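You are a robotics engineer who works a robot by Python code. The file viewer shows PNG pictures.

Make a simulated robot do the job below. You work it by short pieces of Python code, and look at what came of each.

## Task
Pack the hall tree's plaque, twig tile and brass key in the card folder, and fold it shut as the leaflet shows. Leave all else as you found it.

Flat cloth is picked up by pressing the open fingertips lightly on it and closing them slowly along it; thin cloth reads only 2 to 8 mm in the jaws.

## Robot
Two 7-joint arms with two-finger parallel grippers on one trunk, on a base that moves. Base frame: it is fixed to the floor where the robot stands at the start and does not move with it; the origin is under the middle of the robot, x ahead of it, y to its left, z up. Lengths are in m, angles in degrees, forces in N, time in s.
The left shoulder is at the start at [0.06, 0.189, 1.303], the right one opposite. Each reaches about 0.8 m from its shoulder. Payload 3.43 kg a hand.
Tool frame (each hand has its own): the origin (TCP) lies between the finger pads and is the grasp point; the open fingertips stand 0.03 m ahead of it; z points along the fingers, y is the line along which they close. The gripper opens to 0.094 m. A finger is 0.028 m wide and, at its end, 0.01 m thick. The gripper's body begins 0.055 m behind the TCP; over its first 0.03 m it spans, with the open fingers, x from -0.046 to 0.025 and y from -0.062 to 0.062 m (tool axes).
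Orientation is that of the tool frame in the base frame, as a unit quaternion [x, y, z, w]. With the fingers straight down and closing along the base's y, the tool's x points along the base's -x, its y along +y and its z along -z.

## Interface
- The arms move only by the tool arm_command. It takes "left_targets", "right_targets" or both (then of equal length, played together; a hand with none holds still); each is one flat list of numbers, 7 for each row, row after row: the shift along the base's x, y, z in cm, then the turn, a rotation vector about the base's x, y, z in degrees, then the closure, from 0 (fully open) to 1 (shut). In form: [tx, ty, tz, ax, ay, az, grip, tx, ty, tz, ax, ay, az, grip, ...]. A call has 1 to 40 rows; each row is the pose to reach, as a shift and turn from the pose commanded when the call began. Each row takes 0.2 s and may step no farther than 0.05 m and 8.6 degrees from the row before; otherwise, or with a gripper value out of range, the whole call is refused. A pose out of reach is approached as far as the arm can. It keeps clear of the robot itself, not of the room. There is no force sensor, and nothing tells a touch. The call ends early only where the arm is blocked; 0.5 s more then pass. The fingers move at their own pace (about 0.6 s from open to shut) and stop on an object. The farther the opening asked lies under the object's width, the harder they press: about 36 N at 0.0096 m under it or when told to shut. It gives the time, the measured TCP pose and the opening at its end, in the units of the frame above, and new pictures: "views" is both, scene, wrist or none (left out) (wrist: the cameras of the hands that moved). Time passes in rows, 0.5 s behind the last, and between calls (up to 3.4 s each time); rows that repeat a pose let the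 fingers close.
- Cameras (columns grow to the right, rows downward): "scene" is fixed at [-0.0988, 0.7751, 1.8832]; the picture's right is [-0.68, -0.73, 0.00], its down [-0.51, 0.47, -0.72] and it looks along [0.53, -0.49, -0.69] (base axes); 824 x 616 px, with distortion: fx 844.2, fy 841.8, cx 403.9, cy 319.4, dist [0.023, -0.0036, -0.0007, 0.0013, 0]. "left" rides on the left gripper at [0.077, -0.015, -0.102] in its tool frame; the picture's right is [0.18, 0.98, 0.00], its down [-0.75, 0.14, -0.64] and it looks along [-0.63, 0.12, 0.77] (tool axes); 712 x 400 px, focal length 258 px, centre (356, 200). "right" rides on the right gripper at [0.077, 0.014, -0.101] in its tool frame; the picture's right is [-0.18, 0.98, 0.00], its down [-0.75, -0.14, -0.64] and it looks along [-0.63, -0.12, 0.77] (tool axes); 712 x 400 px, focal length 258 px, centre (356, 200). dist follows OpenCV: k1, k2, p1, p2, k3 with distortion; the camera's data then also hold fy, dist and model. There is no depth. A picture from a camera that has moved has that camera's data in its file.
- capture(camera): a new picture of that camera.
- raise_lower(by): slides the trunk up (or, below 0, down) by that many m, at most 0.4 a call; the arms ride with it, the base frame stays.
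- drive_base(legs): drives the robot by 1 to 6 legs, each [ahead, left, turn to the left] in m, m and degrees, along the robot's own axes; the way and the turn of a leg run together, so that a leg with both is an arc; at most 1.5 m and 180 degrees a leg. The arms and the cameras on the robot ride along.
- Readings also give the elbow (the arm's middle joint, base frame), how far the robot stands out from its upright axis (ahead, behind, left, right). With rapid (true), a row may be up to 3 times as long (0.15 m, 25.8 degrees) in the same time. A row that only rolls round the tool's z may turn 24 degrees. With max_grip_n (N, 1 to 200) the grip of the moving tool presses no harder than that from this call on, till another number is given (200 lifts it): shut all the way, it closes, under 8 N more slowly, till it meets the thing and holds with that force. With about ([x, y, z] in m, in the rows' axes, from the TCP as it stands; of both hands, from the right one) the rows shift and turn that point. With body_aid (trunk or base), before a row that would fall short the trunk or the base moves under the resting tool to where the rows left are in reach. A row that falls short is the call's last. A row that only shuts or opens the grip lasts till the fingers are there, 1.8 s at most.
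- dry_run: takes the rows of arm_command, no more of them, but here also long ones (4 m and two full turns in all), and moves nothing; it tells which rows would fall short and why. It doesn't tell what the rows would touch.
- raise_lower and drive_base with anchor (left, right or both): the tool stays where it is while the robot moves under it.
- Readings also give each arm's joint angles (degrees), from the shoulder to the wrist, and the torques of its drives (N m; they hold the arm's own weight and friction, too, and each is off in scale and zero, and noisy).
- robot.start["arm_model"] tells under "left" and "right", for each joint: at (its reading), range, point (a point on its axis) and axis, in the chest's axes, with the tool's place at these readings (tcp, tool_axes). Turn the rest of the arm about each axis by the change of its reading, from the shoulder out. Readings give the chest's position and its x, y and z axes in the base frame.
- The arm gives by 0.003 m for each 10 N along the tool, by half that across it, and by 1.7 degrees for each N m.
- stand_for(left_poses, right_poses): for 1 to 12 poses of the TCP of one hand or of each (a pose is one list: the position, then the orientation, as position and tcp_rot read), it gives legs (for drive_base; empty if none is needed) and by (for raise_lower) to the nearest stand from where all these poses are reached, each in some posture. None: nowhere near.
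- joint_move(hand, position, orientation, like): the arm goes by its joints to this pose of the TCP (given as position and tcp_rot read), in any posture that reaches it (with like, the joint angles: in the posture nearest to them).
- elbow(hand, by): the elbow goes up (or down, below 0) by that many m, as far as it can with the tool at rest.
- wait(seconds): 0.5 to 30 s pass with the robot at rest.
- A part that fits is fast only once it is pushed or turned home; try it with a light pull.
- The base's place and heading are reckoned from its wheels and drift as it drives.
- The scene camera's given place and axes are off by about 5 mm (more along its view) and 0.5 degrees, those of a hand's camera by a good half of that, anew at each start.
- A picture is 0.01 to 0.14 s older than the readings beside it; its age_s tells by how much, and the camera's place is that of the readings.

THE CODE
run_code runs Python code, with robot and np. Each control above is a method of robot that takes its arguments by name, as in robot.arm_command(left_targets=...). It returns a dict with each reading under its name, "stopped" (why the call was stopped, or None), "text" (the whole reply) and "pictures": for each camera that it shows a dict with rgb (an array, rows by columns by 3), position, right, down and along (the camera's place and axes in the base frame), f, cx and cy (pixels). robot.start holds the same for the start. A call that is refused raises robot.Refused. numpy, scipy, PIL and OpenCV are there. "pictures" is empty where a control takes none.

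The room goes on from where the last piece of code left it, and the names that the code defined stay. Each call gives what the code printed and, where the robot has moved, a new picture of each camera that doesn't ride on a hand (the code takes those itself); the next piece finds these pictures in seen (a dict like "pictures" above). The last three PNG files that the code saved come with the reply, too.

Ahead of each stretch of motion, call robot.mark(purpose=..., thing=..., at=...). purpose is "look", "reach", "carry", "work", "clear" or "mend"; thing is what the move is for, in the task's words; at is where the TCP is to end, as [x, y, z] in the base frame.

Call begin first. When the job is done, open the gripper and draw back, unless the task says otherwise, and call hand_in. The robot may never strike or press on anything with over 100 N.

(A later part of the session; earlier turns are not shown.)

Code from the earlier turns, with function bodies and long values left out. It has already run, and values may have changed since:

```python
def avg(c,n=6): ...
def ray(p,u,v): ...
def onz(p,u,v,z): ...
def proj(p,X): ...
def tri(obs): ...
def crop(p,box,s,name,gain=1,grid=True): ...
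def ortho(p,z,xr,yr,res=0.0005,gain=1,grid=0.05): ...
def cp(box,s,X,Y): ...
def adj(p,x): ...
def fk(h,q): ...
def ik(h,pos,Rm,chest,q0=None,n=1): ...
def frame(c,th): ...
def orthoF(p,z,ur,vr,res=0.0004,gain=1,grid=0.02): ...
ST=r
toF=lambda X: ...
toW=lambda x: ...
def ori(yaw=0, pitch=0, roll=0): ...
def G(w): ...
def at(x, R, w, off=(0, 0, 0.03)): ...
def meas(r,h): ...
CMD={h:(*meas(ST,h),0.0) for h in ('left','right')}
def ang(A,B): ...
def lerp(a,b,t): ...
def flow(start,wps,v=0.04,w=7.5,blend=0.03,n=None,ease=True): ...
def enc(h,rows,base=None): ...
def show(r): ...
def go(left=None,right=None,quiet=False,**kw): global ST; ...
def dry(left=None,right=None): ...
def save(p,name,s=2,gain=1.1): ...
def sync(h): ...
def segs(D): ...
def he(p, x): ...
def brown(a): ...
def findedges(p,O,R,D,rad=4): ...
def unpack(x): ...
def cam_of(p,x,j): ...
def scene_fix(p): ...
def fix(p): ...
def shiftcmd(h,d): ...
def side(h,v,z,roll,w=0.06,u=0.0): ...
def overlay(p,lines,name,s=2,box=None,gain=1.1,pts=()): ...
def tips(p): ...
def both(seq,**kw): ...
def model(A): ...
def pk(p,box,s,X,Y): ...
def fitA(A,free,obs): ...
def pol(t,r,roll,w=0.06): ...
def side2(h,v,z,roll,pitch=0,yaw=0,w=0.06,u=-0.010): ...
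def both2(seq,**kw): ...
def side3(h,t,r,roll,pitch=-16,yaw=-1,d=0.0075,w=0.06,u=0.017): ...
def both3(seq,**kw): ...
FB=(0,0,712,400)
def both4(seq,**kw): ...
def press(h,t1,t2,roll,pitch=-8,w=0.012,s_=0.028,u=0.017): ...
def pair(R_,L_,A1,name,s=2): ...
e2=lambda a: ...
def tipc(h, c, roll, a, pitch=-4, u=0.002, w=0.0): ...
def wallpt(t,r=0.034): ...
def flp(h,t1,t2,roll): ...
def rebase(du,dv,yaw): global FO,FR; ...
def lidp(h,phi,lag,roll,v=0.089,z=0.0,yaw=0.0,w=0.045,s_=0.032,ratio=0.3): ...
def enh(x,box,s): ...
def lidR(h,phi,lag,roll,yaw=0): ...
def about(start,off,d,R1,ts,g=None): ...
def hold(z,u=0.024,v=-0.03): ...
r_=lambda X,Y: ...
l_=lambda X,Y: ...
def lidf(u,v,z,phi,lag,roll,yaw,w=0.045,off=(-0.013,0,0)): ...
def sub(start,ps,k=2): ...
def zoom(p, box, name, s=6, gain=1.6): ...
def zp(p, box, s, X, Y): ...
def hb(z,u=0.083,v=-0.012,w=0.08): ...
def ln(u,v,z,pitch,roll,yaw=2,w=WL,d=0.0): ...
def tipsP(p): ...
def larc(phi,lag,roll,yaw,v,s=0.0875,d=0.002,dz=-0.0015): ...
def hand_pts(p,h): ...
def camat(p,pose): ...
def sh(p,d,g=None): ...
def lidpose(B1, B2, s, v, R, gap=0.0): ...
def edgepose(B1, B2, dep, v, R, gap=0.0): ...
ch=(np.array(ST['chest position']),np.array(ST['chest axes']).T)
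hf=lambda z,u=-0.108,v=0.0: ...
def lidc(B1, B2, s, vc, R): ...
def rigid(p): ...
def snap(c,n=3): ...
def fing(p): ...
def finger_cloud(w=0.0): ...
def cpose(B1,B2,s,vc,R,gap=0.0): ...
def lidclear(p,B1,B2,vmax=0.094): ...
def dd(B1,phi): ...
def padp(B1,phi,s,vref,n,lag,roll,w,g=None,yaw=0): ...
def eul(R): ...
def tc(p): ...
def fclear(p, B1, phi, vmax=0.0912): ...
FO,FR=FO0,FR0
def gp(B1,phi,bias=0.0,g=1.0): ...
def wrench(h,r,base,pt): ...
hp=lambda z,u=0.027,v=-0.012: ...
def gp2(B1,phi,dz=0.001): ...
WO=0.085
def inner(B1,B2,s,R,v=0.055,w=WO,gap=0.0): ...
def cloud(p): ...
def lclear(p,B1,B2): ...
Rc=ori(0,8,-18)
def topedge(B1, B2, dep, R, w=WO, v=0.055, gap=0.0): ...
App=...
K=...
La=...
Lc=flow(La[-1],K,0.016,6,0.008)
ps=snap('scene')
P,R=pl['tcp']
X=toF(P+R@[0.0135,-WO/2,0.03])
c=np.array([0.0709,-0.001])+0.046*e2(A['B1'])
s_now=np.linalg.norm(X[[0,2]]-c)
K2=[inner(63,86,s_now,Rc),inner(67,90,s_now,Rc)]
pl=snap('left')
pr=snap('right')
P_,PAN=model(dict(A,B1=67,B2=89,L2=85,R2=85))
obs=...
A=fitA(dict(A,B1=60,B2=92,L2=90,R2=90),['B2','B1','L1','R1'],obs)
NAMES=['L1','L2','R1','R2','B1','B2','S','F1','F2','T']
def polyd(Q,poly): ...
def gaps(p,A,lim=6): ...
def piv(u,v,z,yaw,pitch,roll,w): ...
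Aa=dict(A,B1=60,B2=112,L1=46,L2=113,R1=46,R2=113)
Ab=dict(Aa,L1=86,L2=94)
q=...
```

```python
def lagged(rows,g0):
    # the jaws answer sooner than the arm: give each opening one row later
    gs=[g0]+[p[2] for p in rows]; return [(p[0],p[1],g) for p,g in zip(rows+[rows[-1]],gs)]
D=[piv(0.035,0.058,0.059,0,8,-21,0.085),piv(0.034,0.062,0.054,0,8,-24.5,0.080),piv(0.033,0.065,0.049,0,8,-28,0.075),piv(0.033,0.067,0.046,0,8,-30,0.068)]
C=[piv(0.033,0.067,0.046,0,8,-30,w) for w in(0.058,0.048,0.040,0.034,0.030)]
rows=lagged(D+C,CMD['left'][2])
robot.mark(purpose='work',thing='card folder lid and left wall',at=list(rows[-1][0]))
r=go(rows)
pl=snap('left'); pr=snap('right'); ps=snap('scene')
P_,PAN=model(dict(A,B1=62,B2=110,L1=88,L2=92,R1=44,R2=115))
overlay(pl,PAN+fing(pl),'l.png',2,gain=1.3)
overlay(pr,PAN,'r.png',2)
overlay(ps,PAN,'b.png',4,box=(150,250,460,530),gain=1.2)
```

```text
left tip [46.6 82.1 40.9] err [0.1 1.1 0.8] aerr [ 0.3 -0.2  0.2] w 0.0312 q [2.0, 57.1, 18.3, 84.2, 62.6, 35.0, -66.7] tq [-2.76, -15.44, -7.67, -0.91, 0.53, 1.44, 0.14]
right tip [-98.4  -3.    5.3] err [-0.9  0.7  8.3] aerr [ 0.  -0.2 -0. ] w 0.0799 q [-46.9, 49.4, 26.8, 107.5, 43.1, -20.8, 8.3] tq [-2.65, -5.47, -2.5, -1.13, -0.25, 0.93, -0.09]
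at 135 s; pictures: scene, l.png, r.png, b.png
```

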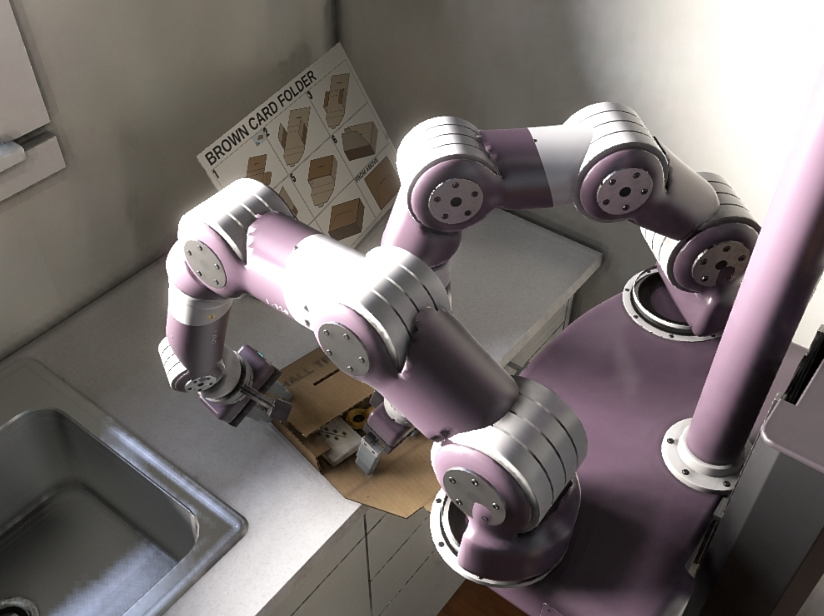

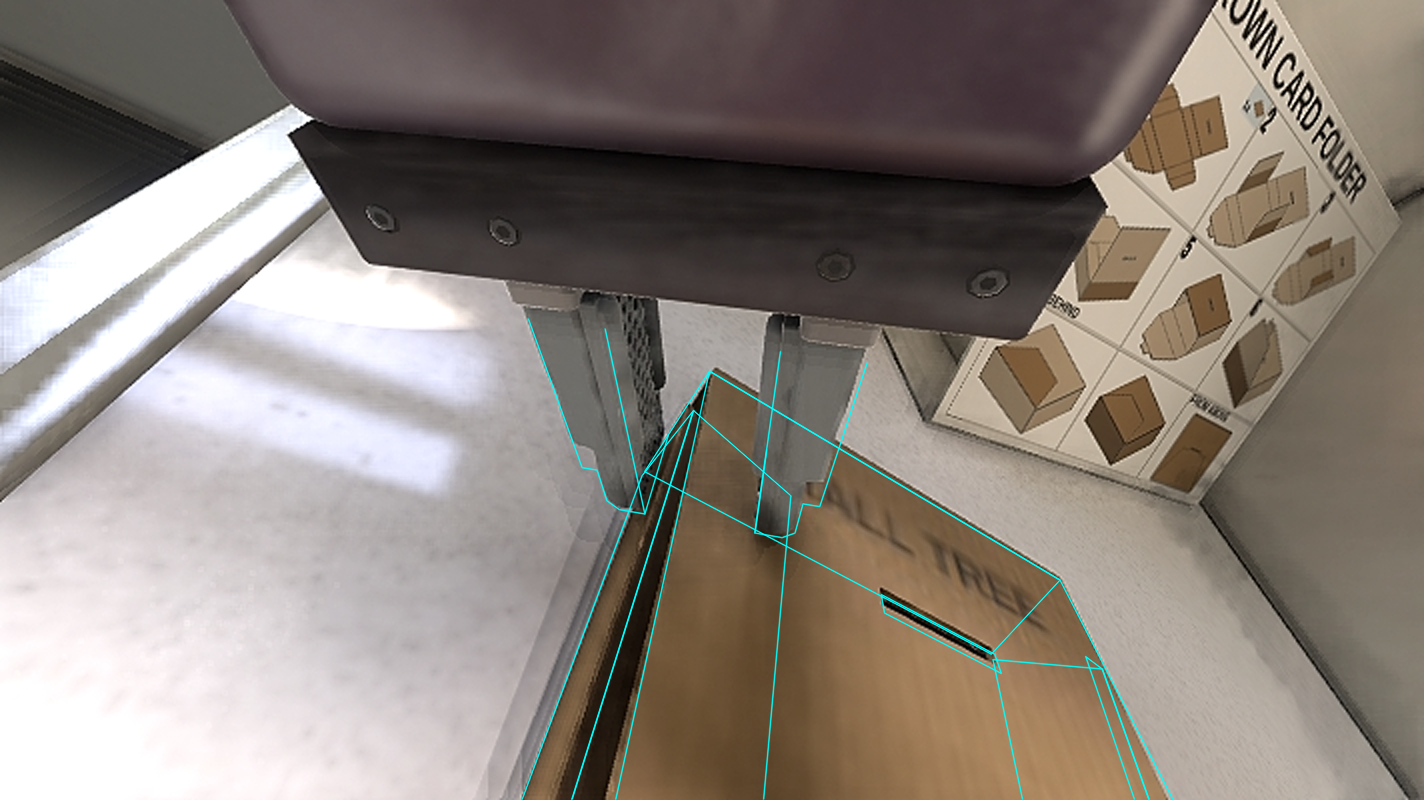

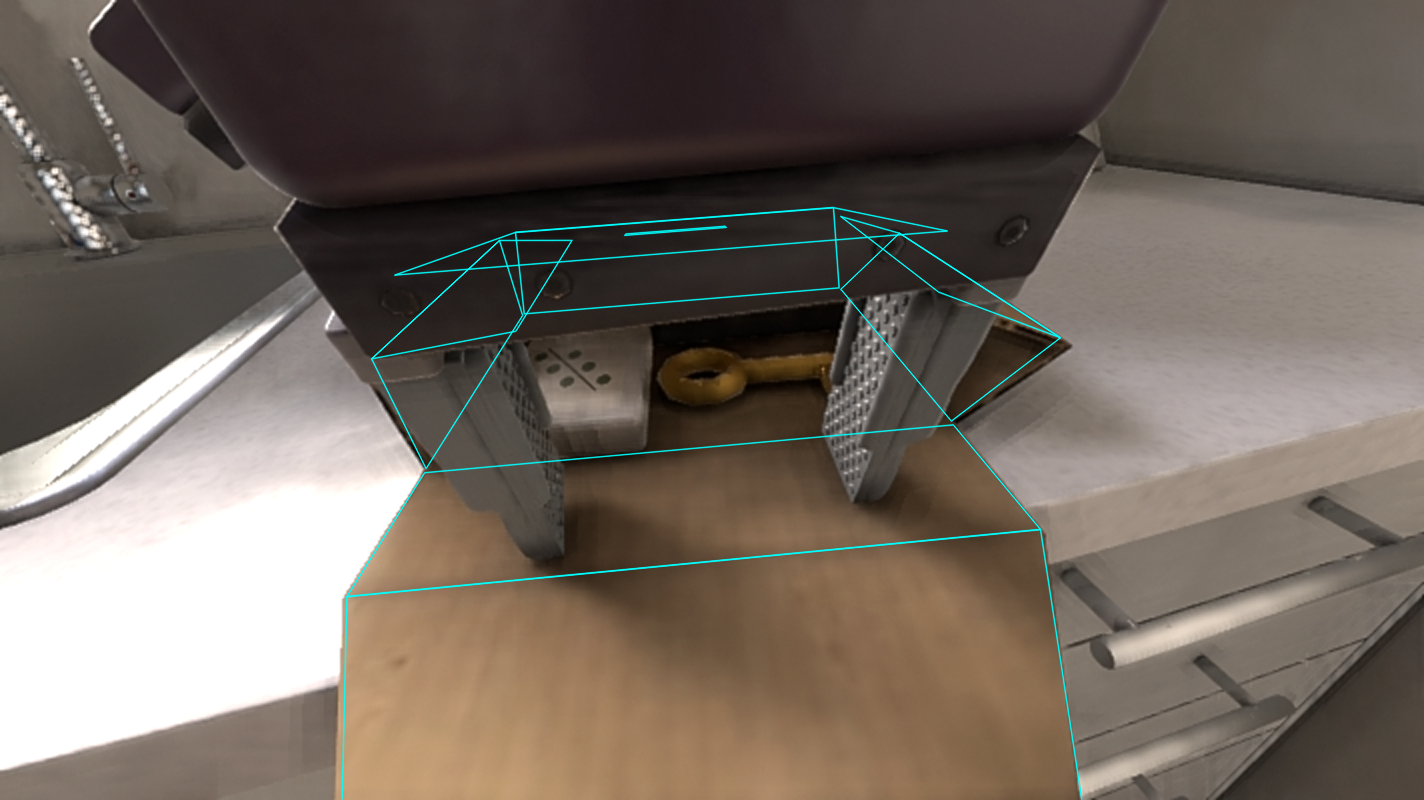

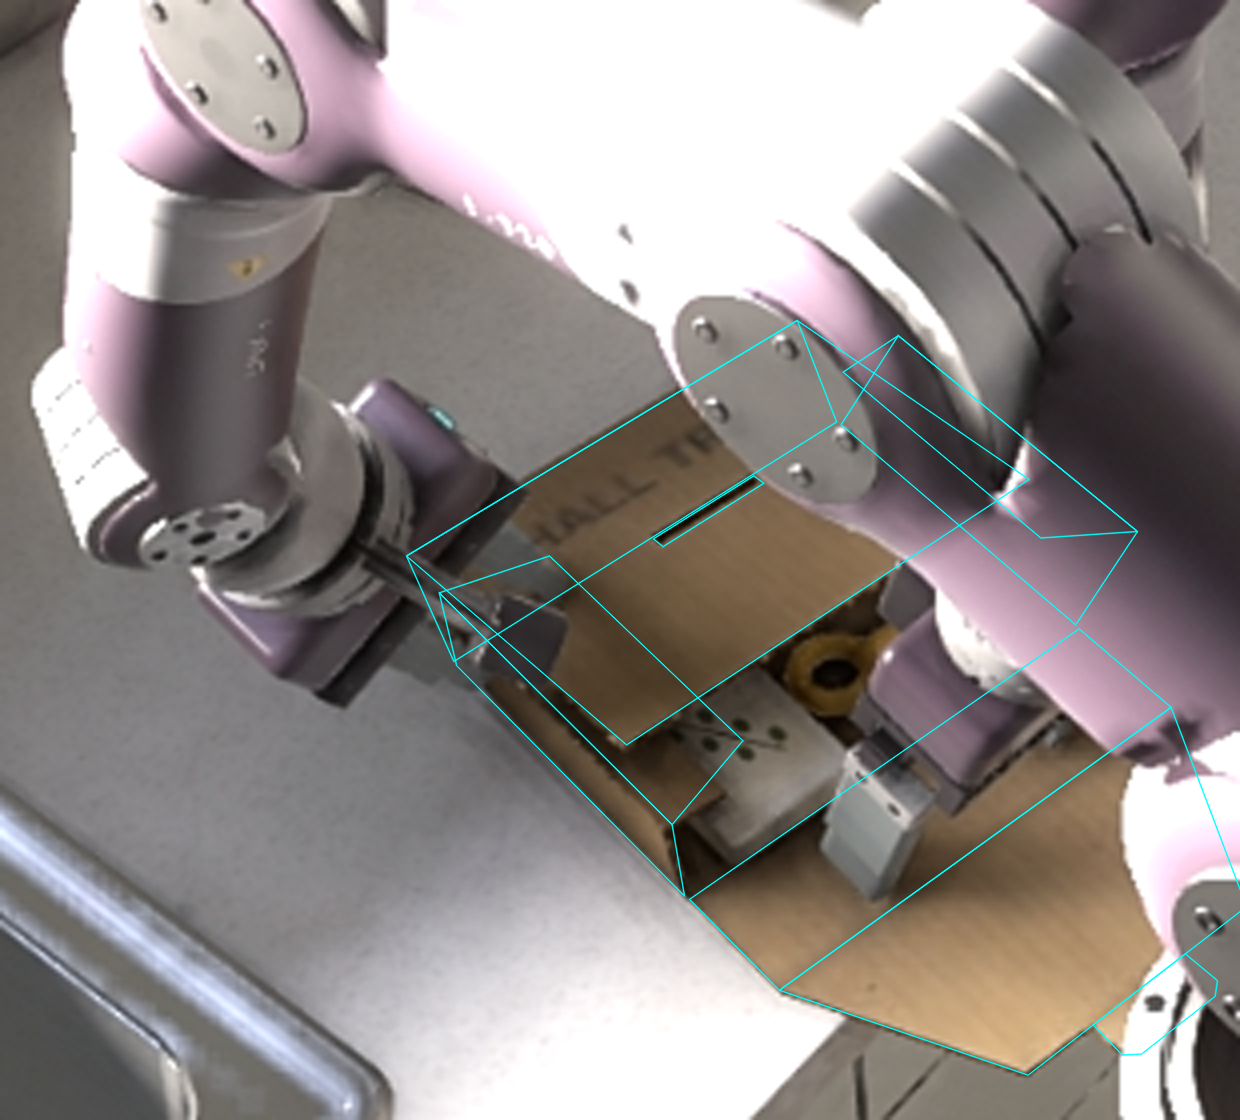

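```python
ps=snap('scene',6)
zoom(ps,(500,740,740,980),'a.png',10,1.6)
zoom(pl,(480,340,880,800),'b.png',5,1.8)
```

```text
at 135 s; pictures: a.png, b.png
```

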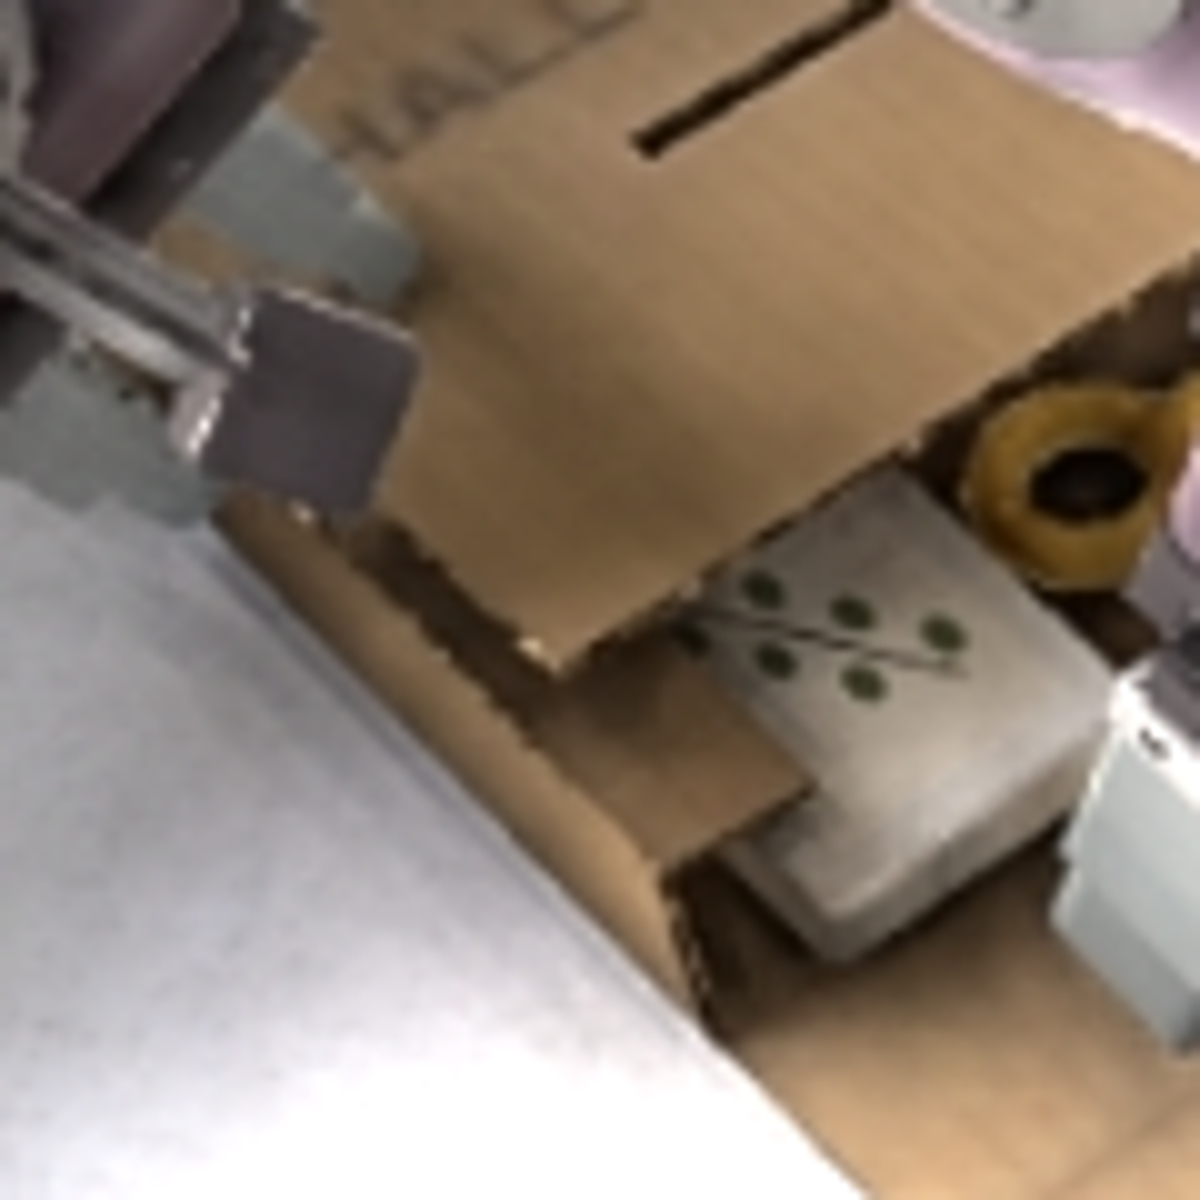

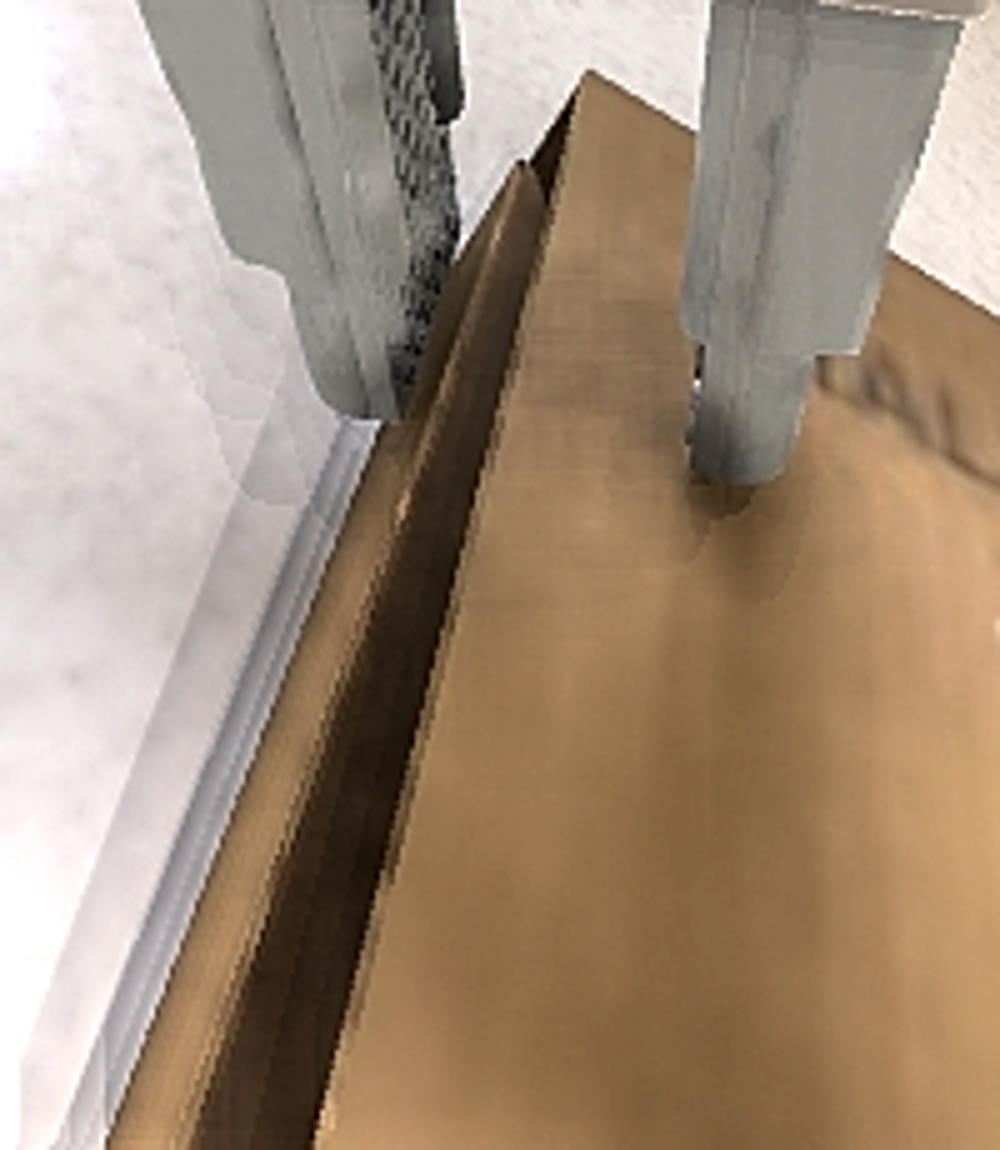

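```python
bs=(500,740,740,980); bb=(480,340,880,800)
obs=[('L2f',zp(ps,bs,10,812,785)),('L1f',zp(ps,bs,10,662,872)),('B2l',zp(ps,bs,10,557,670)),('S1l',zp(ps,bs,10,655,160)),('L1b',zp(pl,bb,5,524,165)),('B1l',zp(pl,bb,5,588,78)),('S0l',pk(pl,FB,2,880,590)),('S0r',pk(pl,FB,2,993,652)),('R1f',pk(pr,FB,2,1066,346))]
A=fitA(dict(A,B1=60,B2=112,L1=85,L2=120,R1=42,R2=115),['B2','B1','L1','L2','R1'],obs)
P_,PAN=model(A); print({k:(P_[k]*1000).round(1).tolist() for k in('L1b','L2b','B1l','B2l','R1b','R2b')})
```

```text
{'B2': 111.0, 'B1': 60.9, 'L1': 85.4, 'L2': 129.3, 'R1': 37.8} res [ 0.4  0.2  0.6 -0.3  0.6 -1.1 -0.1  0.4  0.8 -0.8  3.   0.4  0.1 -0.9
  0.1  0.3  0.1 -0. ]
{'L1b': [68.6, 95.0, 41.3], 'L2b': [56.5, 62.2, 18.5], 'B1l': [93.3, 91.2, 39.2], 'B2l': [-42.2, 91.2, 58.5], 'R1b': [68.6, -125.1, 25.0], 'R2b': [56.5, -89.6, 43.2]}
at 135 s; pictures: none, as the robot has not moved
```

```python
SP=[(0,8,-30,0.040),(-3,7.5,-30,0.052),(-10,6,-29.5,0.064),(-18,4.5,-29,0.074),(-26,3,-28,0.080),(-34,1,-27,0.084),(-42,-1,-26,0.084),(-50,-3,-25,0.084),(-58,-5,-24,0.084),(-66,-7,-23,0.084),(-74,-8.5,-22,0.084),(-79,-9,-22,0.080)]
Sp=[piv(0.033,0.067,0.0465,*t) for t in SP]
Ab=dict(A,L1=72,L2=106)
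q=ST['left_joint angles']; prev=CMD['left']
for t,p in zip(SP,Sp):
    e,q=ik('left',p[0],p[1],ch,q)[0]; print(t,round(e,2),q[5].round(0),round(ang(prev[1],p[1]),1),{k:v for k,v in gaps(p,Ab,10).items() if '+' in k or k=='zmin'}); prev=p
rows=lagged(Sp,CMD['left'][2]); r=dry(rows)
```

```text
(0, 8, -30, 0.04) 0.0 36.0 0.0 {'L1+': 0.1, 'L2+': 2.8, 'zmin': 23.0}
(-3, 7.5, -30, 0.052) 0.0 37.0 3.0 {'zmin': 17.4}
(-10, 6, -29.5, 0.064) 0.0 38.0 7.2 {'zmin': 13.2}
(-18, 4.5, -29, 0.074) 0.0 40.0 8.2 {'zmin': 10.9}
(-26, 3, -28, 0.08) 0.0 41.0 8.3 {'zmin': 11.6}
(-34, 1, -27, 0.084) 0.0 43.0 8.3 {'zmin': 13.0}
(-42, -1, -26, 0.084) 0.0 45.0 8.3 {'zmin': 15.9}
(-50, -3, -25, 0.084) 0.0 48.0 8.3 {'zmin': 18.5}
(-58, -5, -24, 0.084) 0.0 50.0 8.2 {'zmin': 20.7}
(-66, -7, -23, 0.084) 0.0 53.0 8.2 {'zmin': 22.7}
(-74, -8.5, -22, 0.084) 0.0 54.0 8.1 {'zmin': 25.1}
(-79, -9, -22, 0.08) 0.0 54.0 5.0 {'zmin': 27.9}
every row is in reach
at 135 s; pictures: scene
```

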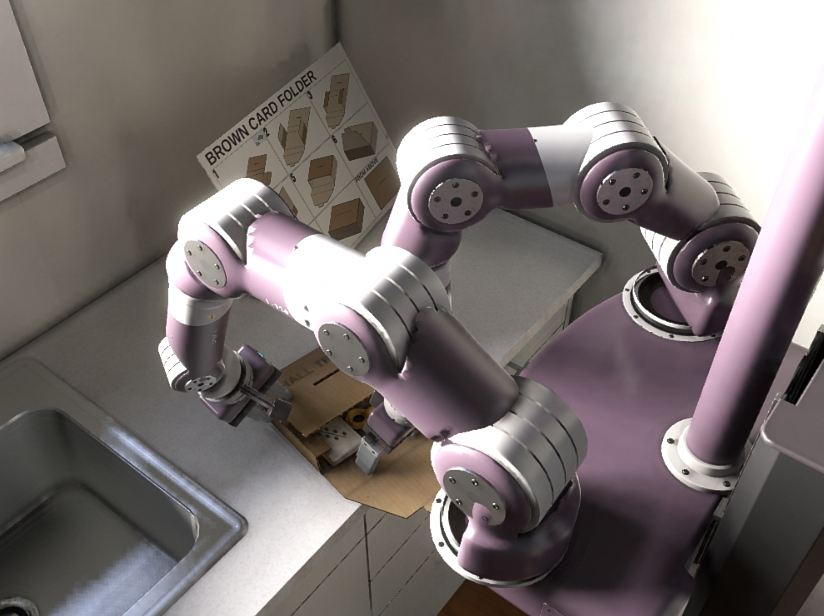

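```python
robot.mark(purpose='reach',thing='card folder back wall',at=list(rows[-1][0]))
r=go(rows)
pl=snap('left'); pr=snap('right'); ps=snap('scene')
P_,PAN=model(dict(A,L1=78,L2=100))
overlay(pl,PAN+fing(pl),'l.png',2,gain=1.3)
overlay(pr,PAN,'r.png',2)
overlay(ps,PAN,'b.png',4,box=(150,250,460,530),gain=1.2)
```

```text
left tip [73.8 58.  44.7] err [-0.6 -1.2  2.2] aerr [-0.1 -0.2 -0.1] w 0.0803 q [-6.0, 69.5, 9.1, 61.3, 26.3, 54.1, -103.3] tq [-0.73, -15.89, -8.78, -2.71, 0.31, 0.29, 0.07]
right tip [-98.4  -3.    5.3] err [-0.9  0.7  8.3] aerr [ 0.  -0.2 -0. ] w 0.0799 q [-46.9, 49.5, 26.7, 107.5, 43.3, -20.8, 8.2] tq [-2.04, -5.51, -2.15, -0.07, -0.05, 0.99, -0.12]
at 138 s; pictures: scene, l.png, r.png, b.png
```

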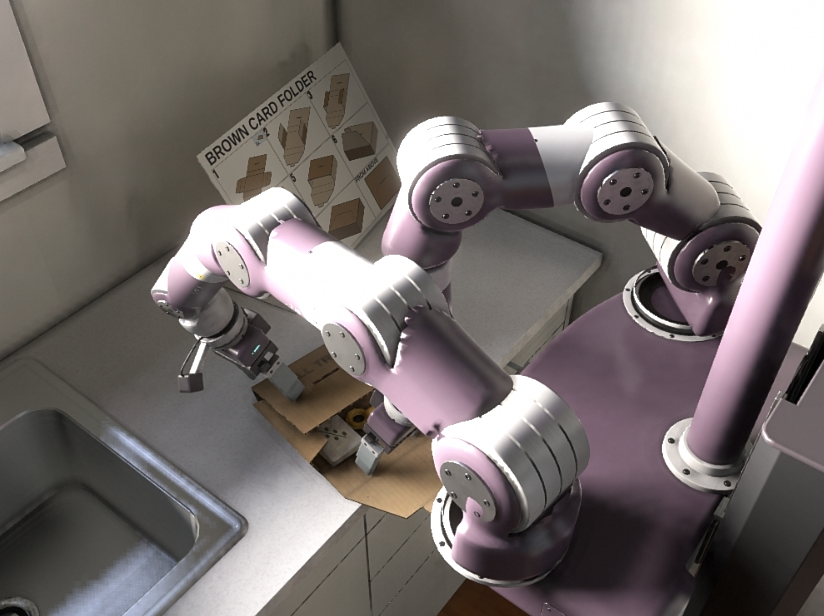

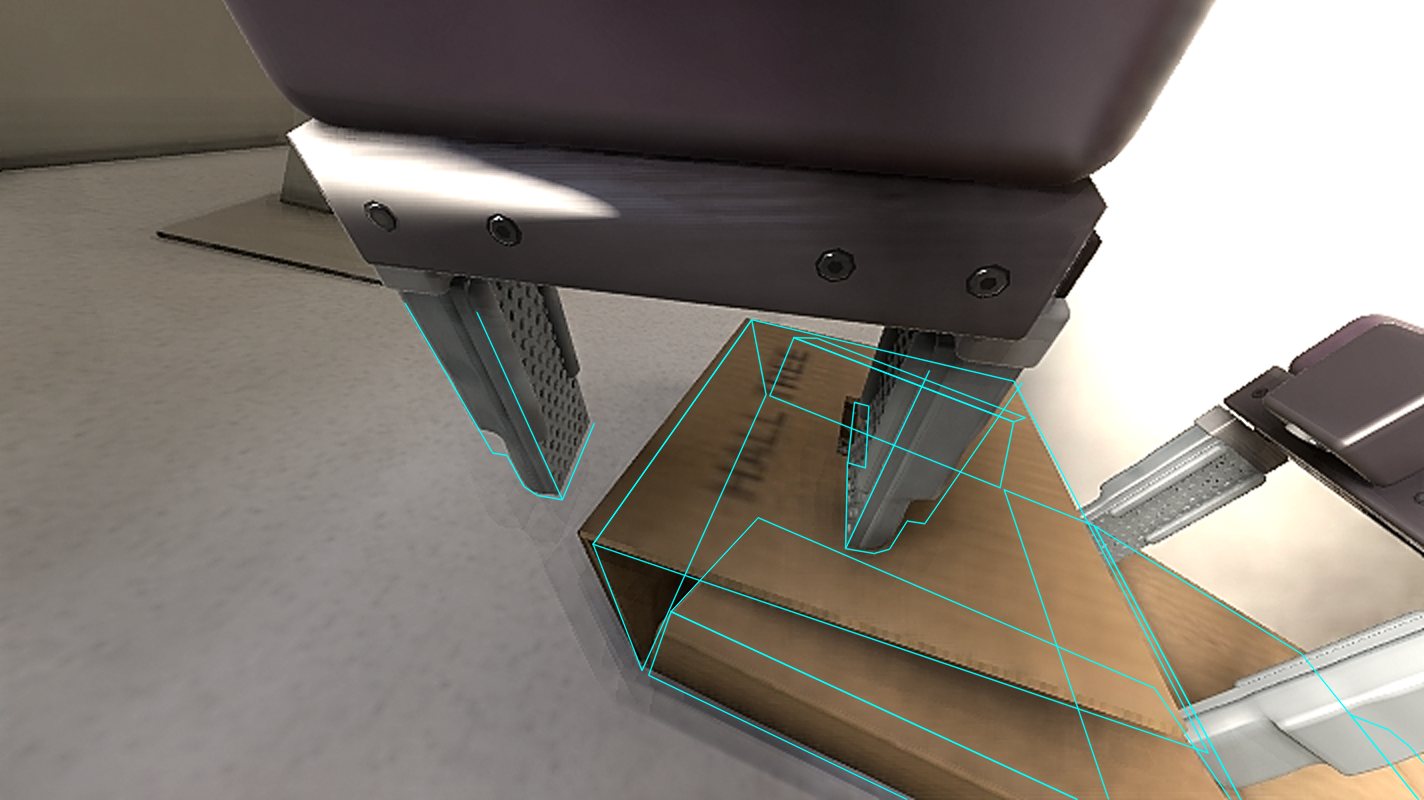

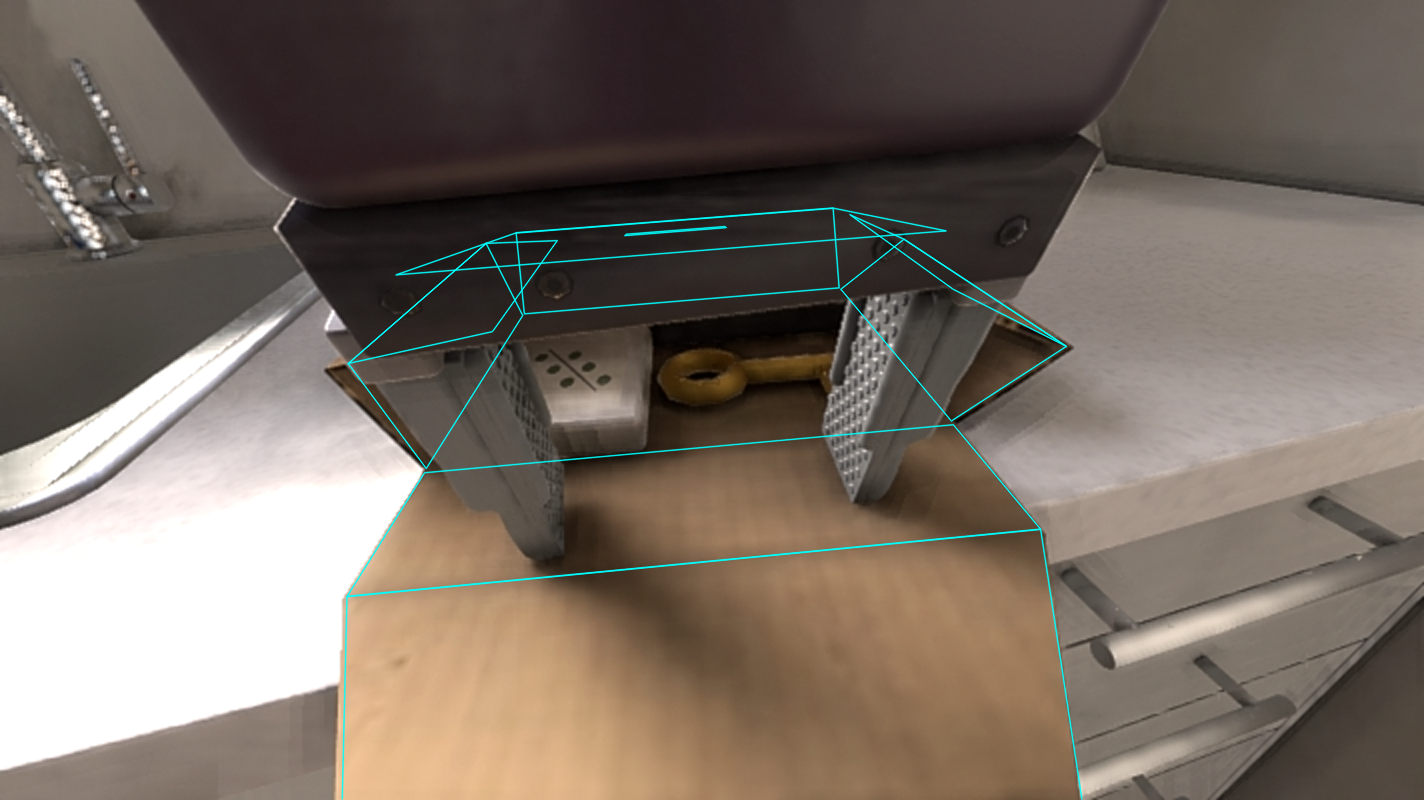

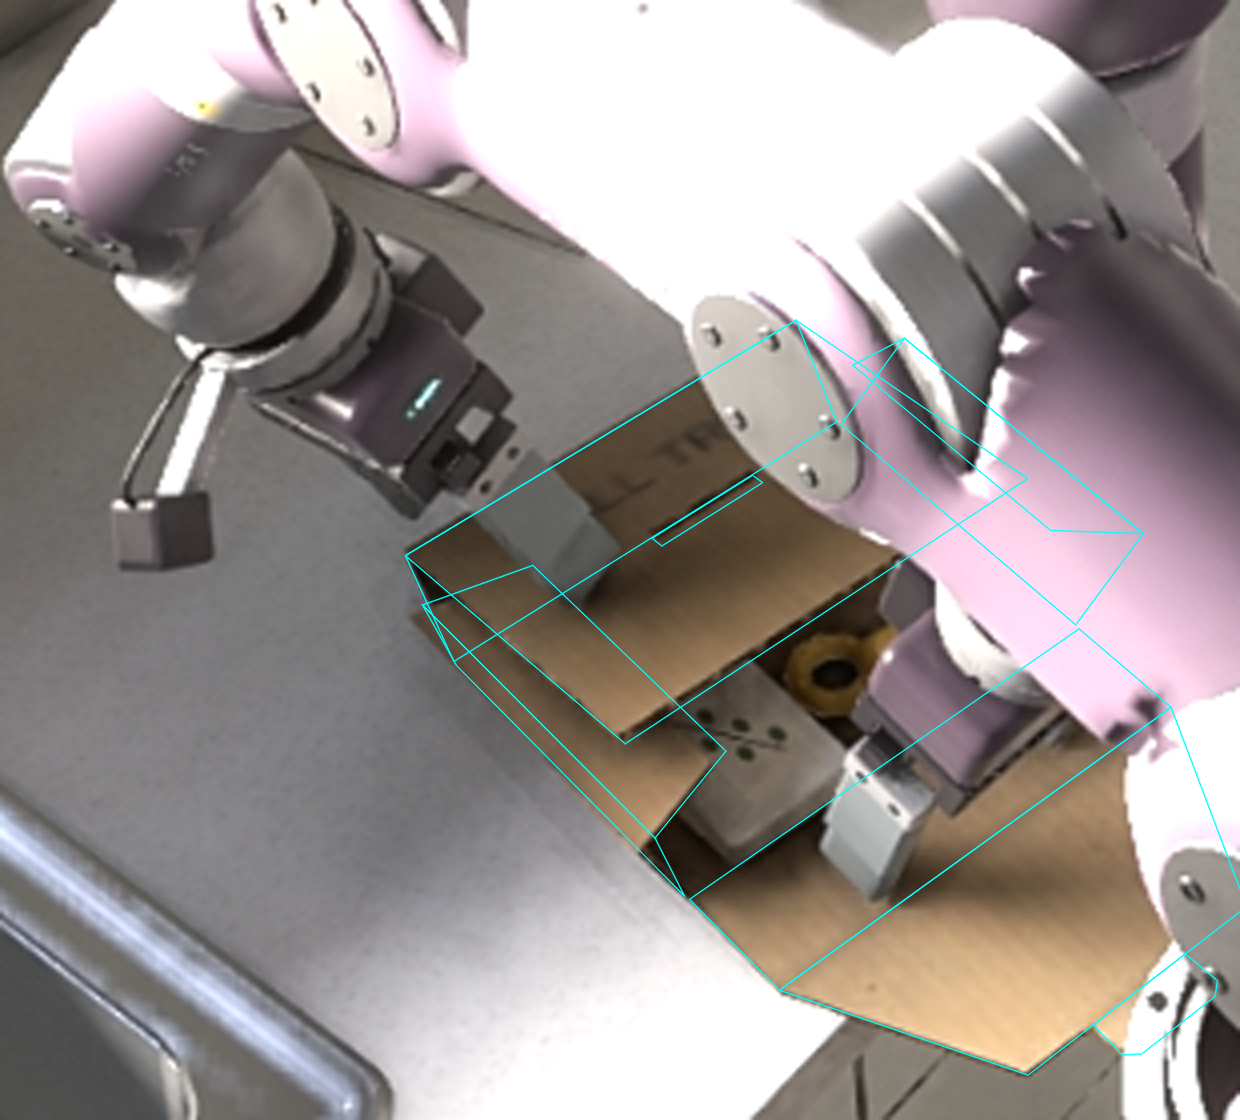

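```python
C=[piv(u,0.067,z,-79,-9,-22,w) for u,z,w in((0.033,0.0465,0.070),(0.033,0.0465,0.061),(0.0325,0.046,0.054),(0.032,0.0455,0.049),(0.0315,0.045,0.045),(0.031,0.0445,0.041))]
print([(toF(p[0]+p[1]@[0.0135,0.047*(1-p[2]),0.03])*1000).round(1).tolist() for p in C])
rows=lagged(C,CMD['left'][2])
robot.mark(purpose='work',thing='card folder back wall',at=list(rows[-1][0]))
r=go(rows)
pl=snap('left'); pr=snap('right'); ps=snap('scene')
P_,PAN=model(dict(A,B1=90,B2=90,L1=78,L2=100,R1=55,R2=110))
overlay(pl,PAN+fing(pl),'l.png',2,gain=1.3)
overlay(pr,PAN,'r.png',2)
overlay(ps,PAN,'b.png',4,box=(150,250,460,530),gain=1.2)
```

```text
[[100.9, 75.4, 31.5], [92.1, 74.3, 33.5], [84.9, 73.4, 34.5], [79.5, 72.9, 35.0], [75.1, 72.4, 35.4], [70.8, 71.9, 35.7]]
left tip [54.6 58.4 46.6] err [1.1 1.4 1.9] aerr [-0.2 -0.3 -0.1] w 0.0421 q [-5.9, 64.7, 12.3, 67.3, 27.9, 50.2, -105.8] tq [-1.11, -14.67, -7.04, -0.93, 0.18, 1.05, 0.1]
right tip [-98.4  -3.    5.3] err [-0.9  0.7  8.3] aerr [ 0.  -0.2 -0. ] w 0.0799 q [-47.0, 49.4, 26.7, 107.5, 43.3, -20.8, 8.2] tq [-2.0, -5.35, -2.39, -0.4, -0.01, 0.87, -0.14]
at 140 s; pictures: scene, l.png, r.png, b.png
```

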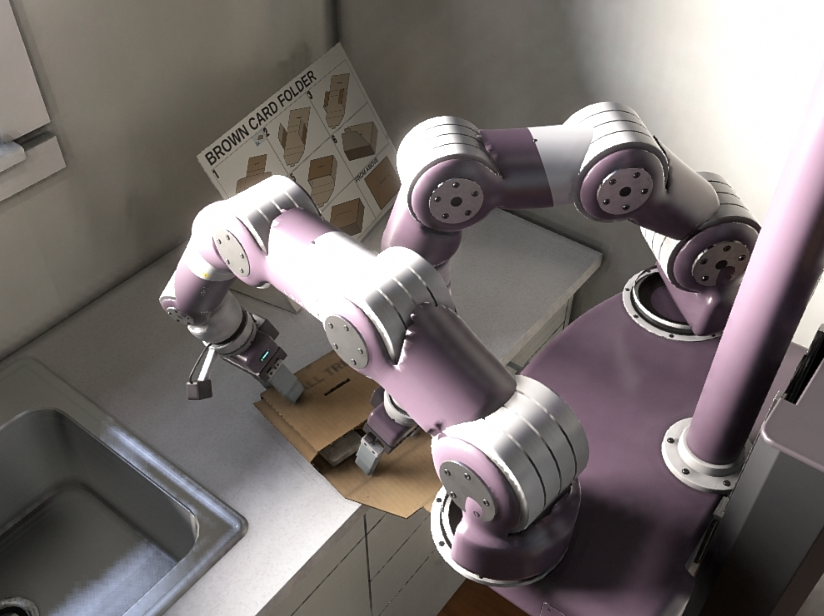

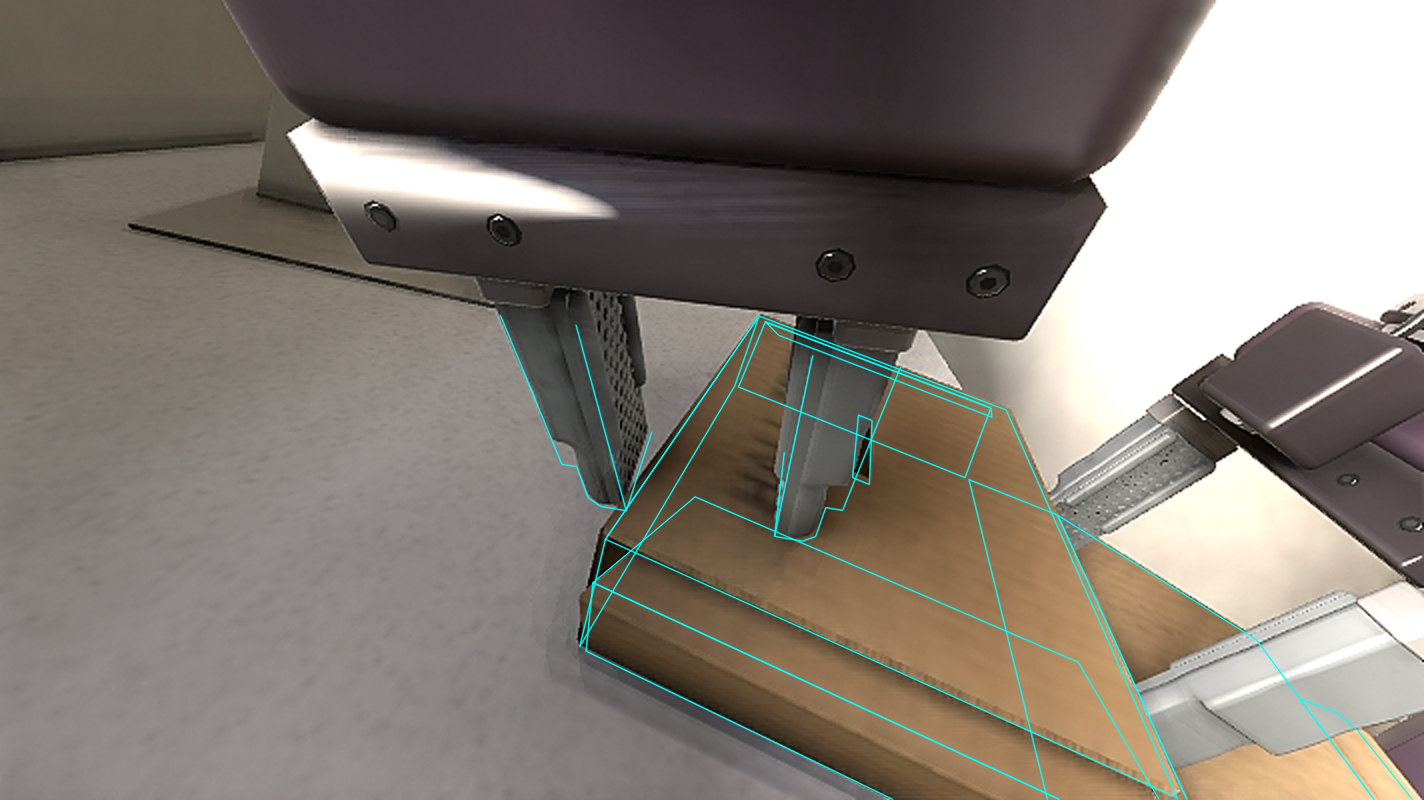

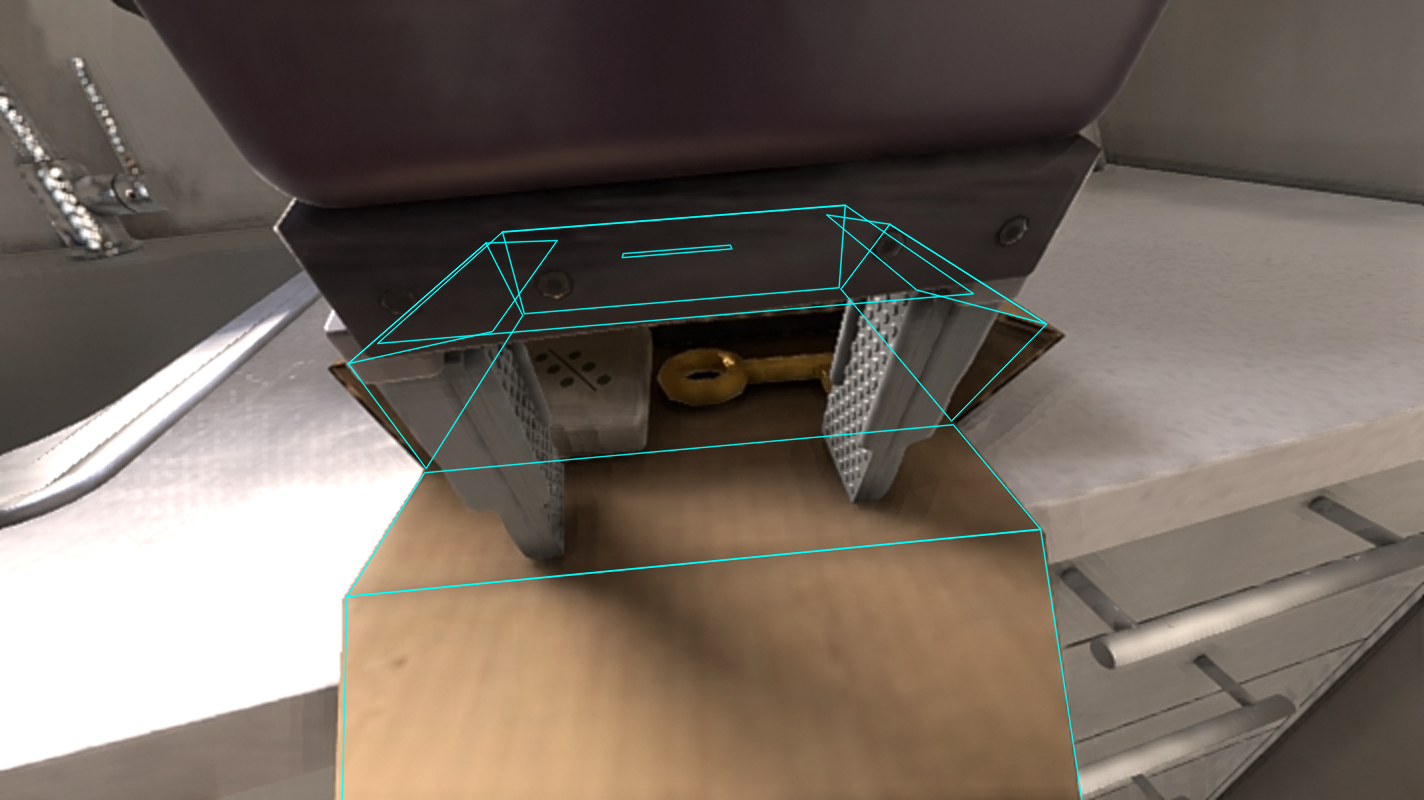

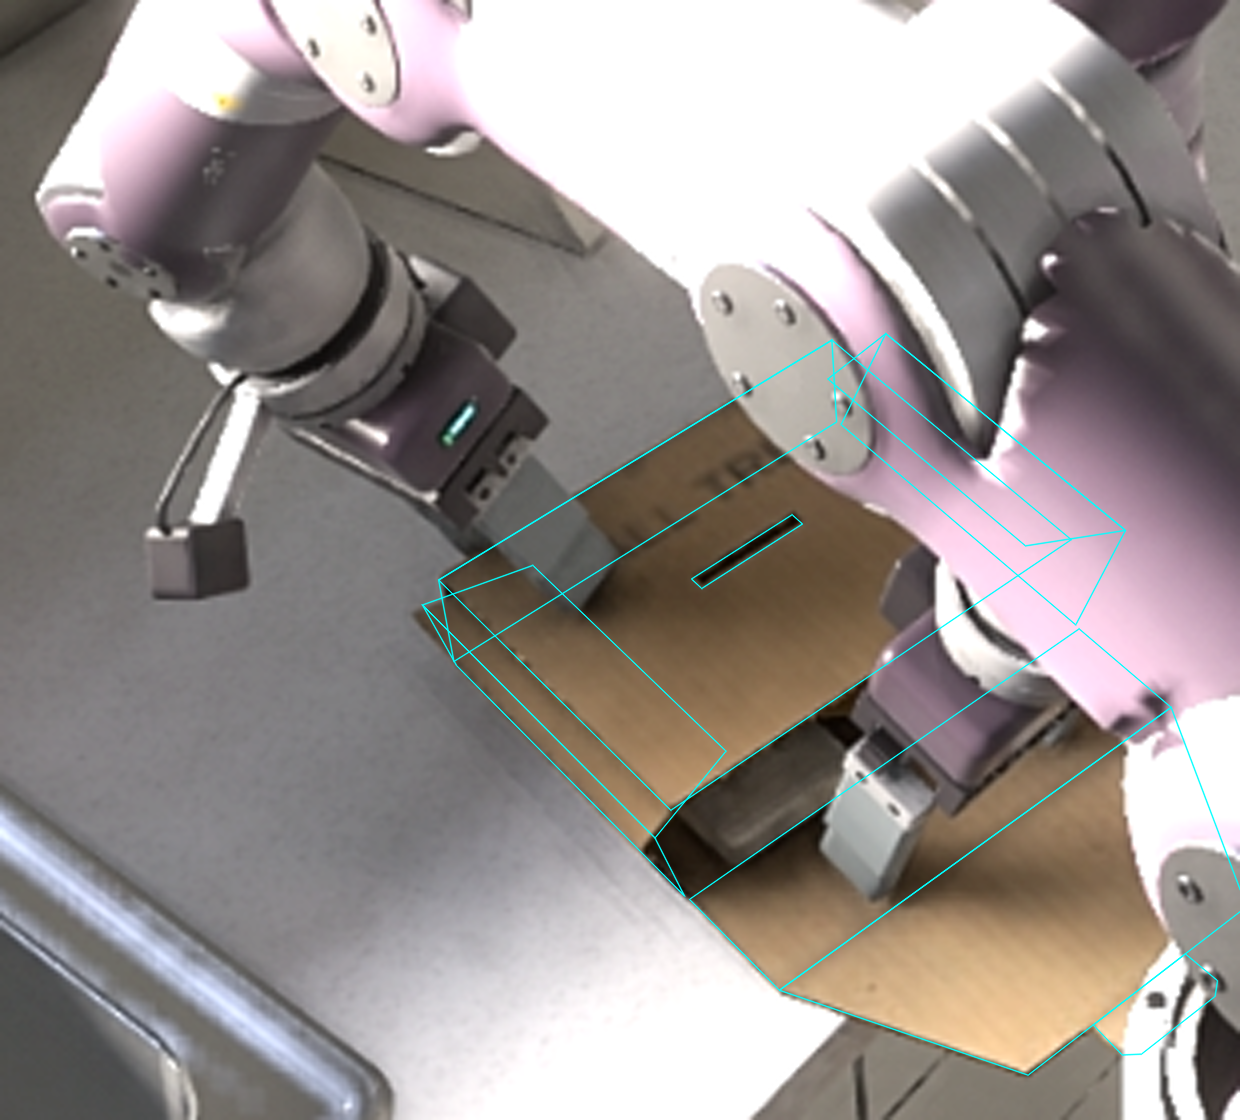

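```python
obs=[('B1l',pk(pl,FB,2,604,533)),('B2l',pk(pl,FB,2,1180,793)),('B2r',pk(pl,FB,2,1013,410)),('L1b',pk(pl,FB,2,583,597)),('L1f',pk(pr,FB,2,333,369)),('R1f',pk(pr,FB,2,1059,335))]
A=fitA(dict(A,B1=90,B2=90,L1=72,L2=100,R1=46,R2=112),['B2','B1','L1','R1'],obs)
A.update(L2=101,R2=113)
def rp(u,z,pitch,w,fin='near',v=0.0,roll=0,yaw=90,dep=0.0):
    # pad point of the near (+y) or far (-y) finger, dep above its tip, at (u,v,z)
    return at((u,v,z),ori(yaw,pitch,roll),w,off=(0,(w/2 if fin=='near' else -w/2),0.03-dep))
print((FR.T@ori(90,20,0)).round(2))
print('shoulders',toF(np.array(ST['chest position'])))
for nm,p in [('tab p%d'%k,rp(-0.228,0,k,0.04,dep=0.012)) for k in(5,15,25)]+[('top p35',rp(-0.072,0.125,35,0.03)),('over p35',rp(-0.105,0.03,35,0.04)),('mid p25',rp(-0.165,0.09,25,0.04))]:
    print(nm,robot.dry_run(right_targets=enc('right',[sh(CMD['right'],(0,0,0.04)),p]))['text'])
```

```text
{'B2': 89.7, 'B1': 89.7, 'L1': 72.1, 'R1': 45.3} res [-0.  -2.7 -0.4 -0.3  3.1  1.6  0.  -0.9 -1.1  0.7  0.2 -0.1]
[[-0.   -0.94  0.34]
 [-1.    0.   -0.  ]
 [-0.   -0.34 -0.94]]
shoulders [-0.42670632 -0.08692668  0.3925    ]
tab p5 every row is in reach
tab p15 right hand would fall short: row 2 (row 2: the arm would meet the other arm; short by 0.03 m and 22.0 degrees; the last pose is in reach with the trunk moved by -0.25 m; with body_aid the robot looks for a place from which the rows are in reach)
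tab p25 right hand would fall short: row 2 (row 2: the arm would meet the other arm; short by 0.055 m and 39.0 degrees; the last pose is in reach with the trunk moved by -0.3 m; with body_aid the robot looks for a place from which the rows are in reach)
top p35 every row is in reach
over p35 every row is in reach
mid p25 every row is in reach
at 140 s; pictures: scene
```

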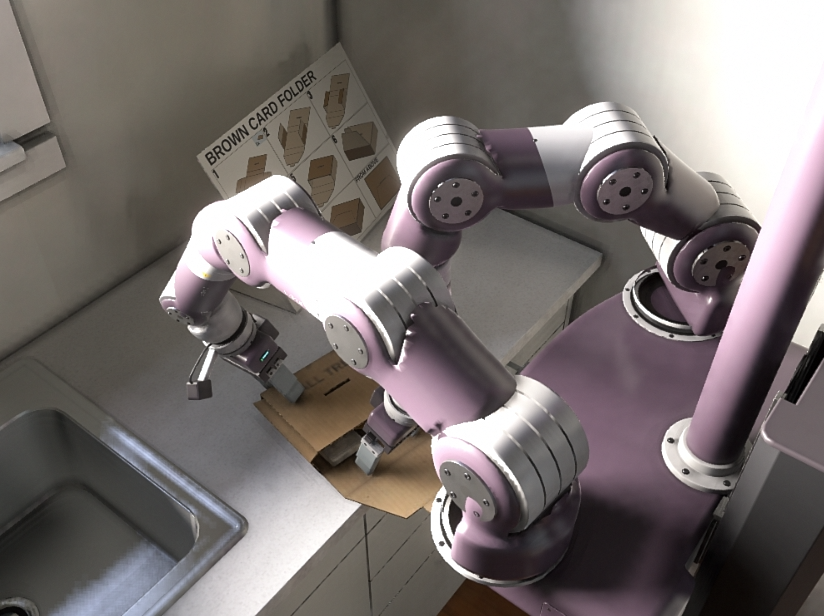

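```python
pS=snap('scene'); pL=snap('left'); pR=snap('right')
P_,PAN_=model(A)
save(pS,'s.png',2); overlay(pL,PAN_,'l.png'); overlay(pR,PAN_,'r.png')
print(ST['text'])
```

```text
time: 140.2
left_position: [0.6139, 0.3676, 0.9868]
left_tcp_rot: [0.642, 0.739, -0.196, 0.063]
left_width: 0.0421
left_joint angles: [-5.9, 64.7, 12.3, 67.3, 27.9, 50.2, -105.8]
left_joint torques: [-1.11, -14.67, -7.04, -0.93, 0.18, 1.05, 0.1]
left_elbow: [0.4579, 0.4317, 1.376]
right_position: [0.4457, 0.2971, 0.9465]
right_tcp_rot: [-0.043, 0.986, 0.007, 0.158]
right_width: 0.0799
right_joint angles: [-47.0, 49.4, 26.7, 107.5, 43.3, -20.8, 8.2]
right_joint torques: [-2.0, -5.35, -2.39, -0.4, -0.01, 0.87, -0.14]
right_elbow: [0.3741, 0.2783, 1.4109]
left joints allow a turn about the tool's z of: [70.0, -270.0]
trunk travel left (down, up): [-0.877, 0.113]
robot x, y, heading: [0.1236, 0.2196, 8.9]
stands out: [0.602, 0.256, 0.261, 0.281]
chest position: [0.1252, 0.2201, 1.3052]
chest axes: [[0.9876, 0.1571, -0.0013], [-0.1571, 0.9876, -0.0003], [0.0012, 0.0005, 1.0]]
at 140 s; pictures: s.png, l.png, r.png
```

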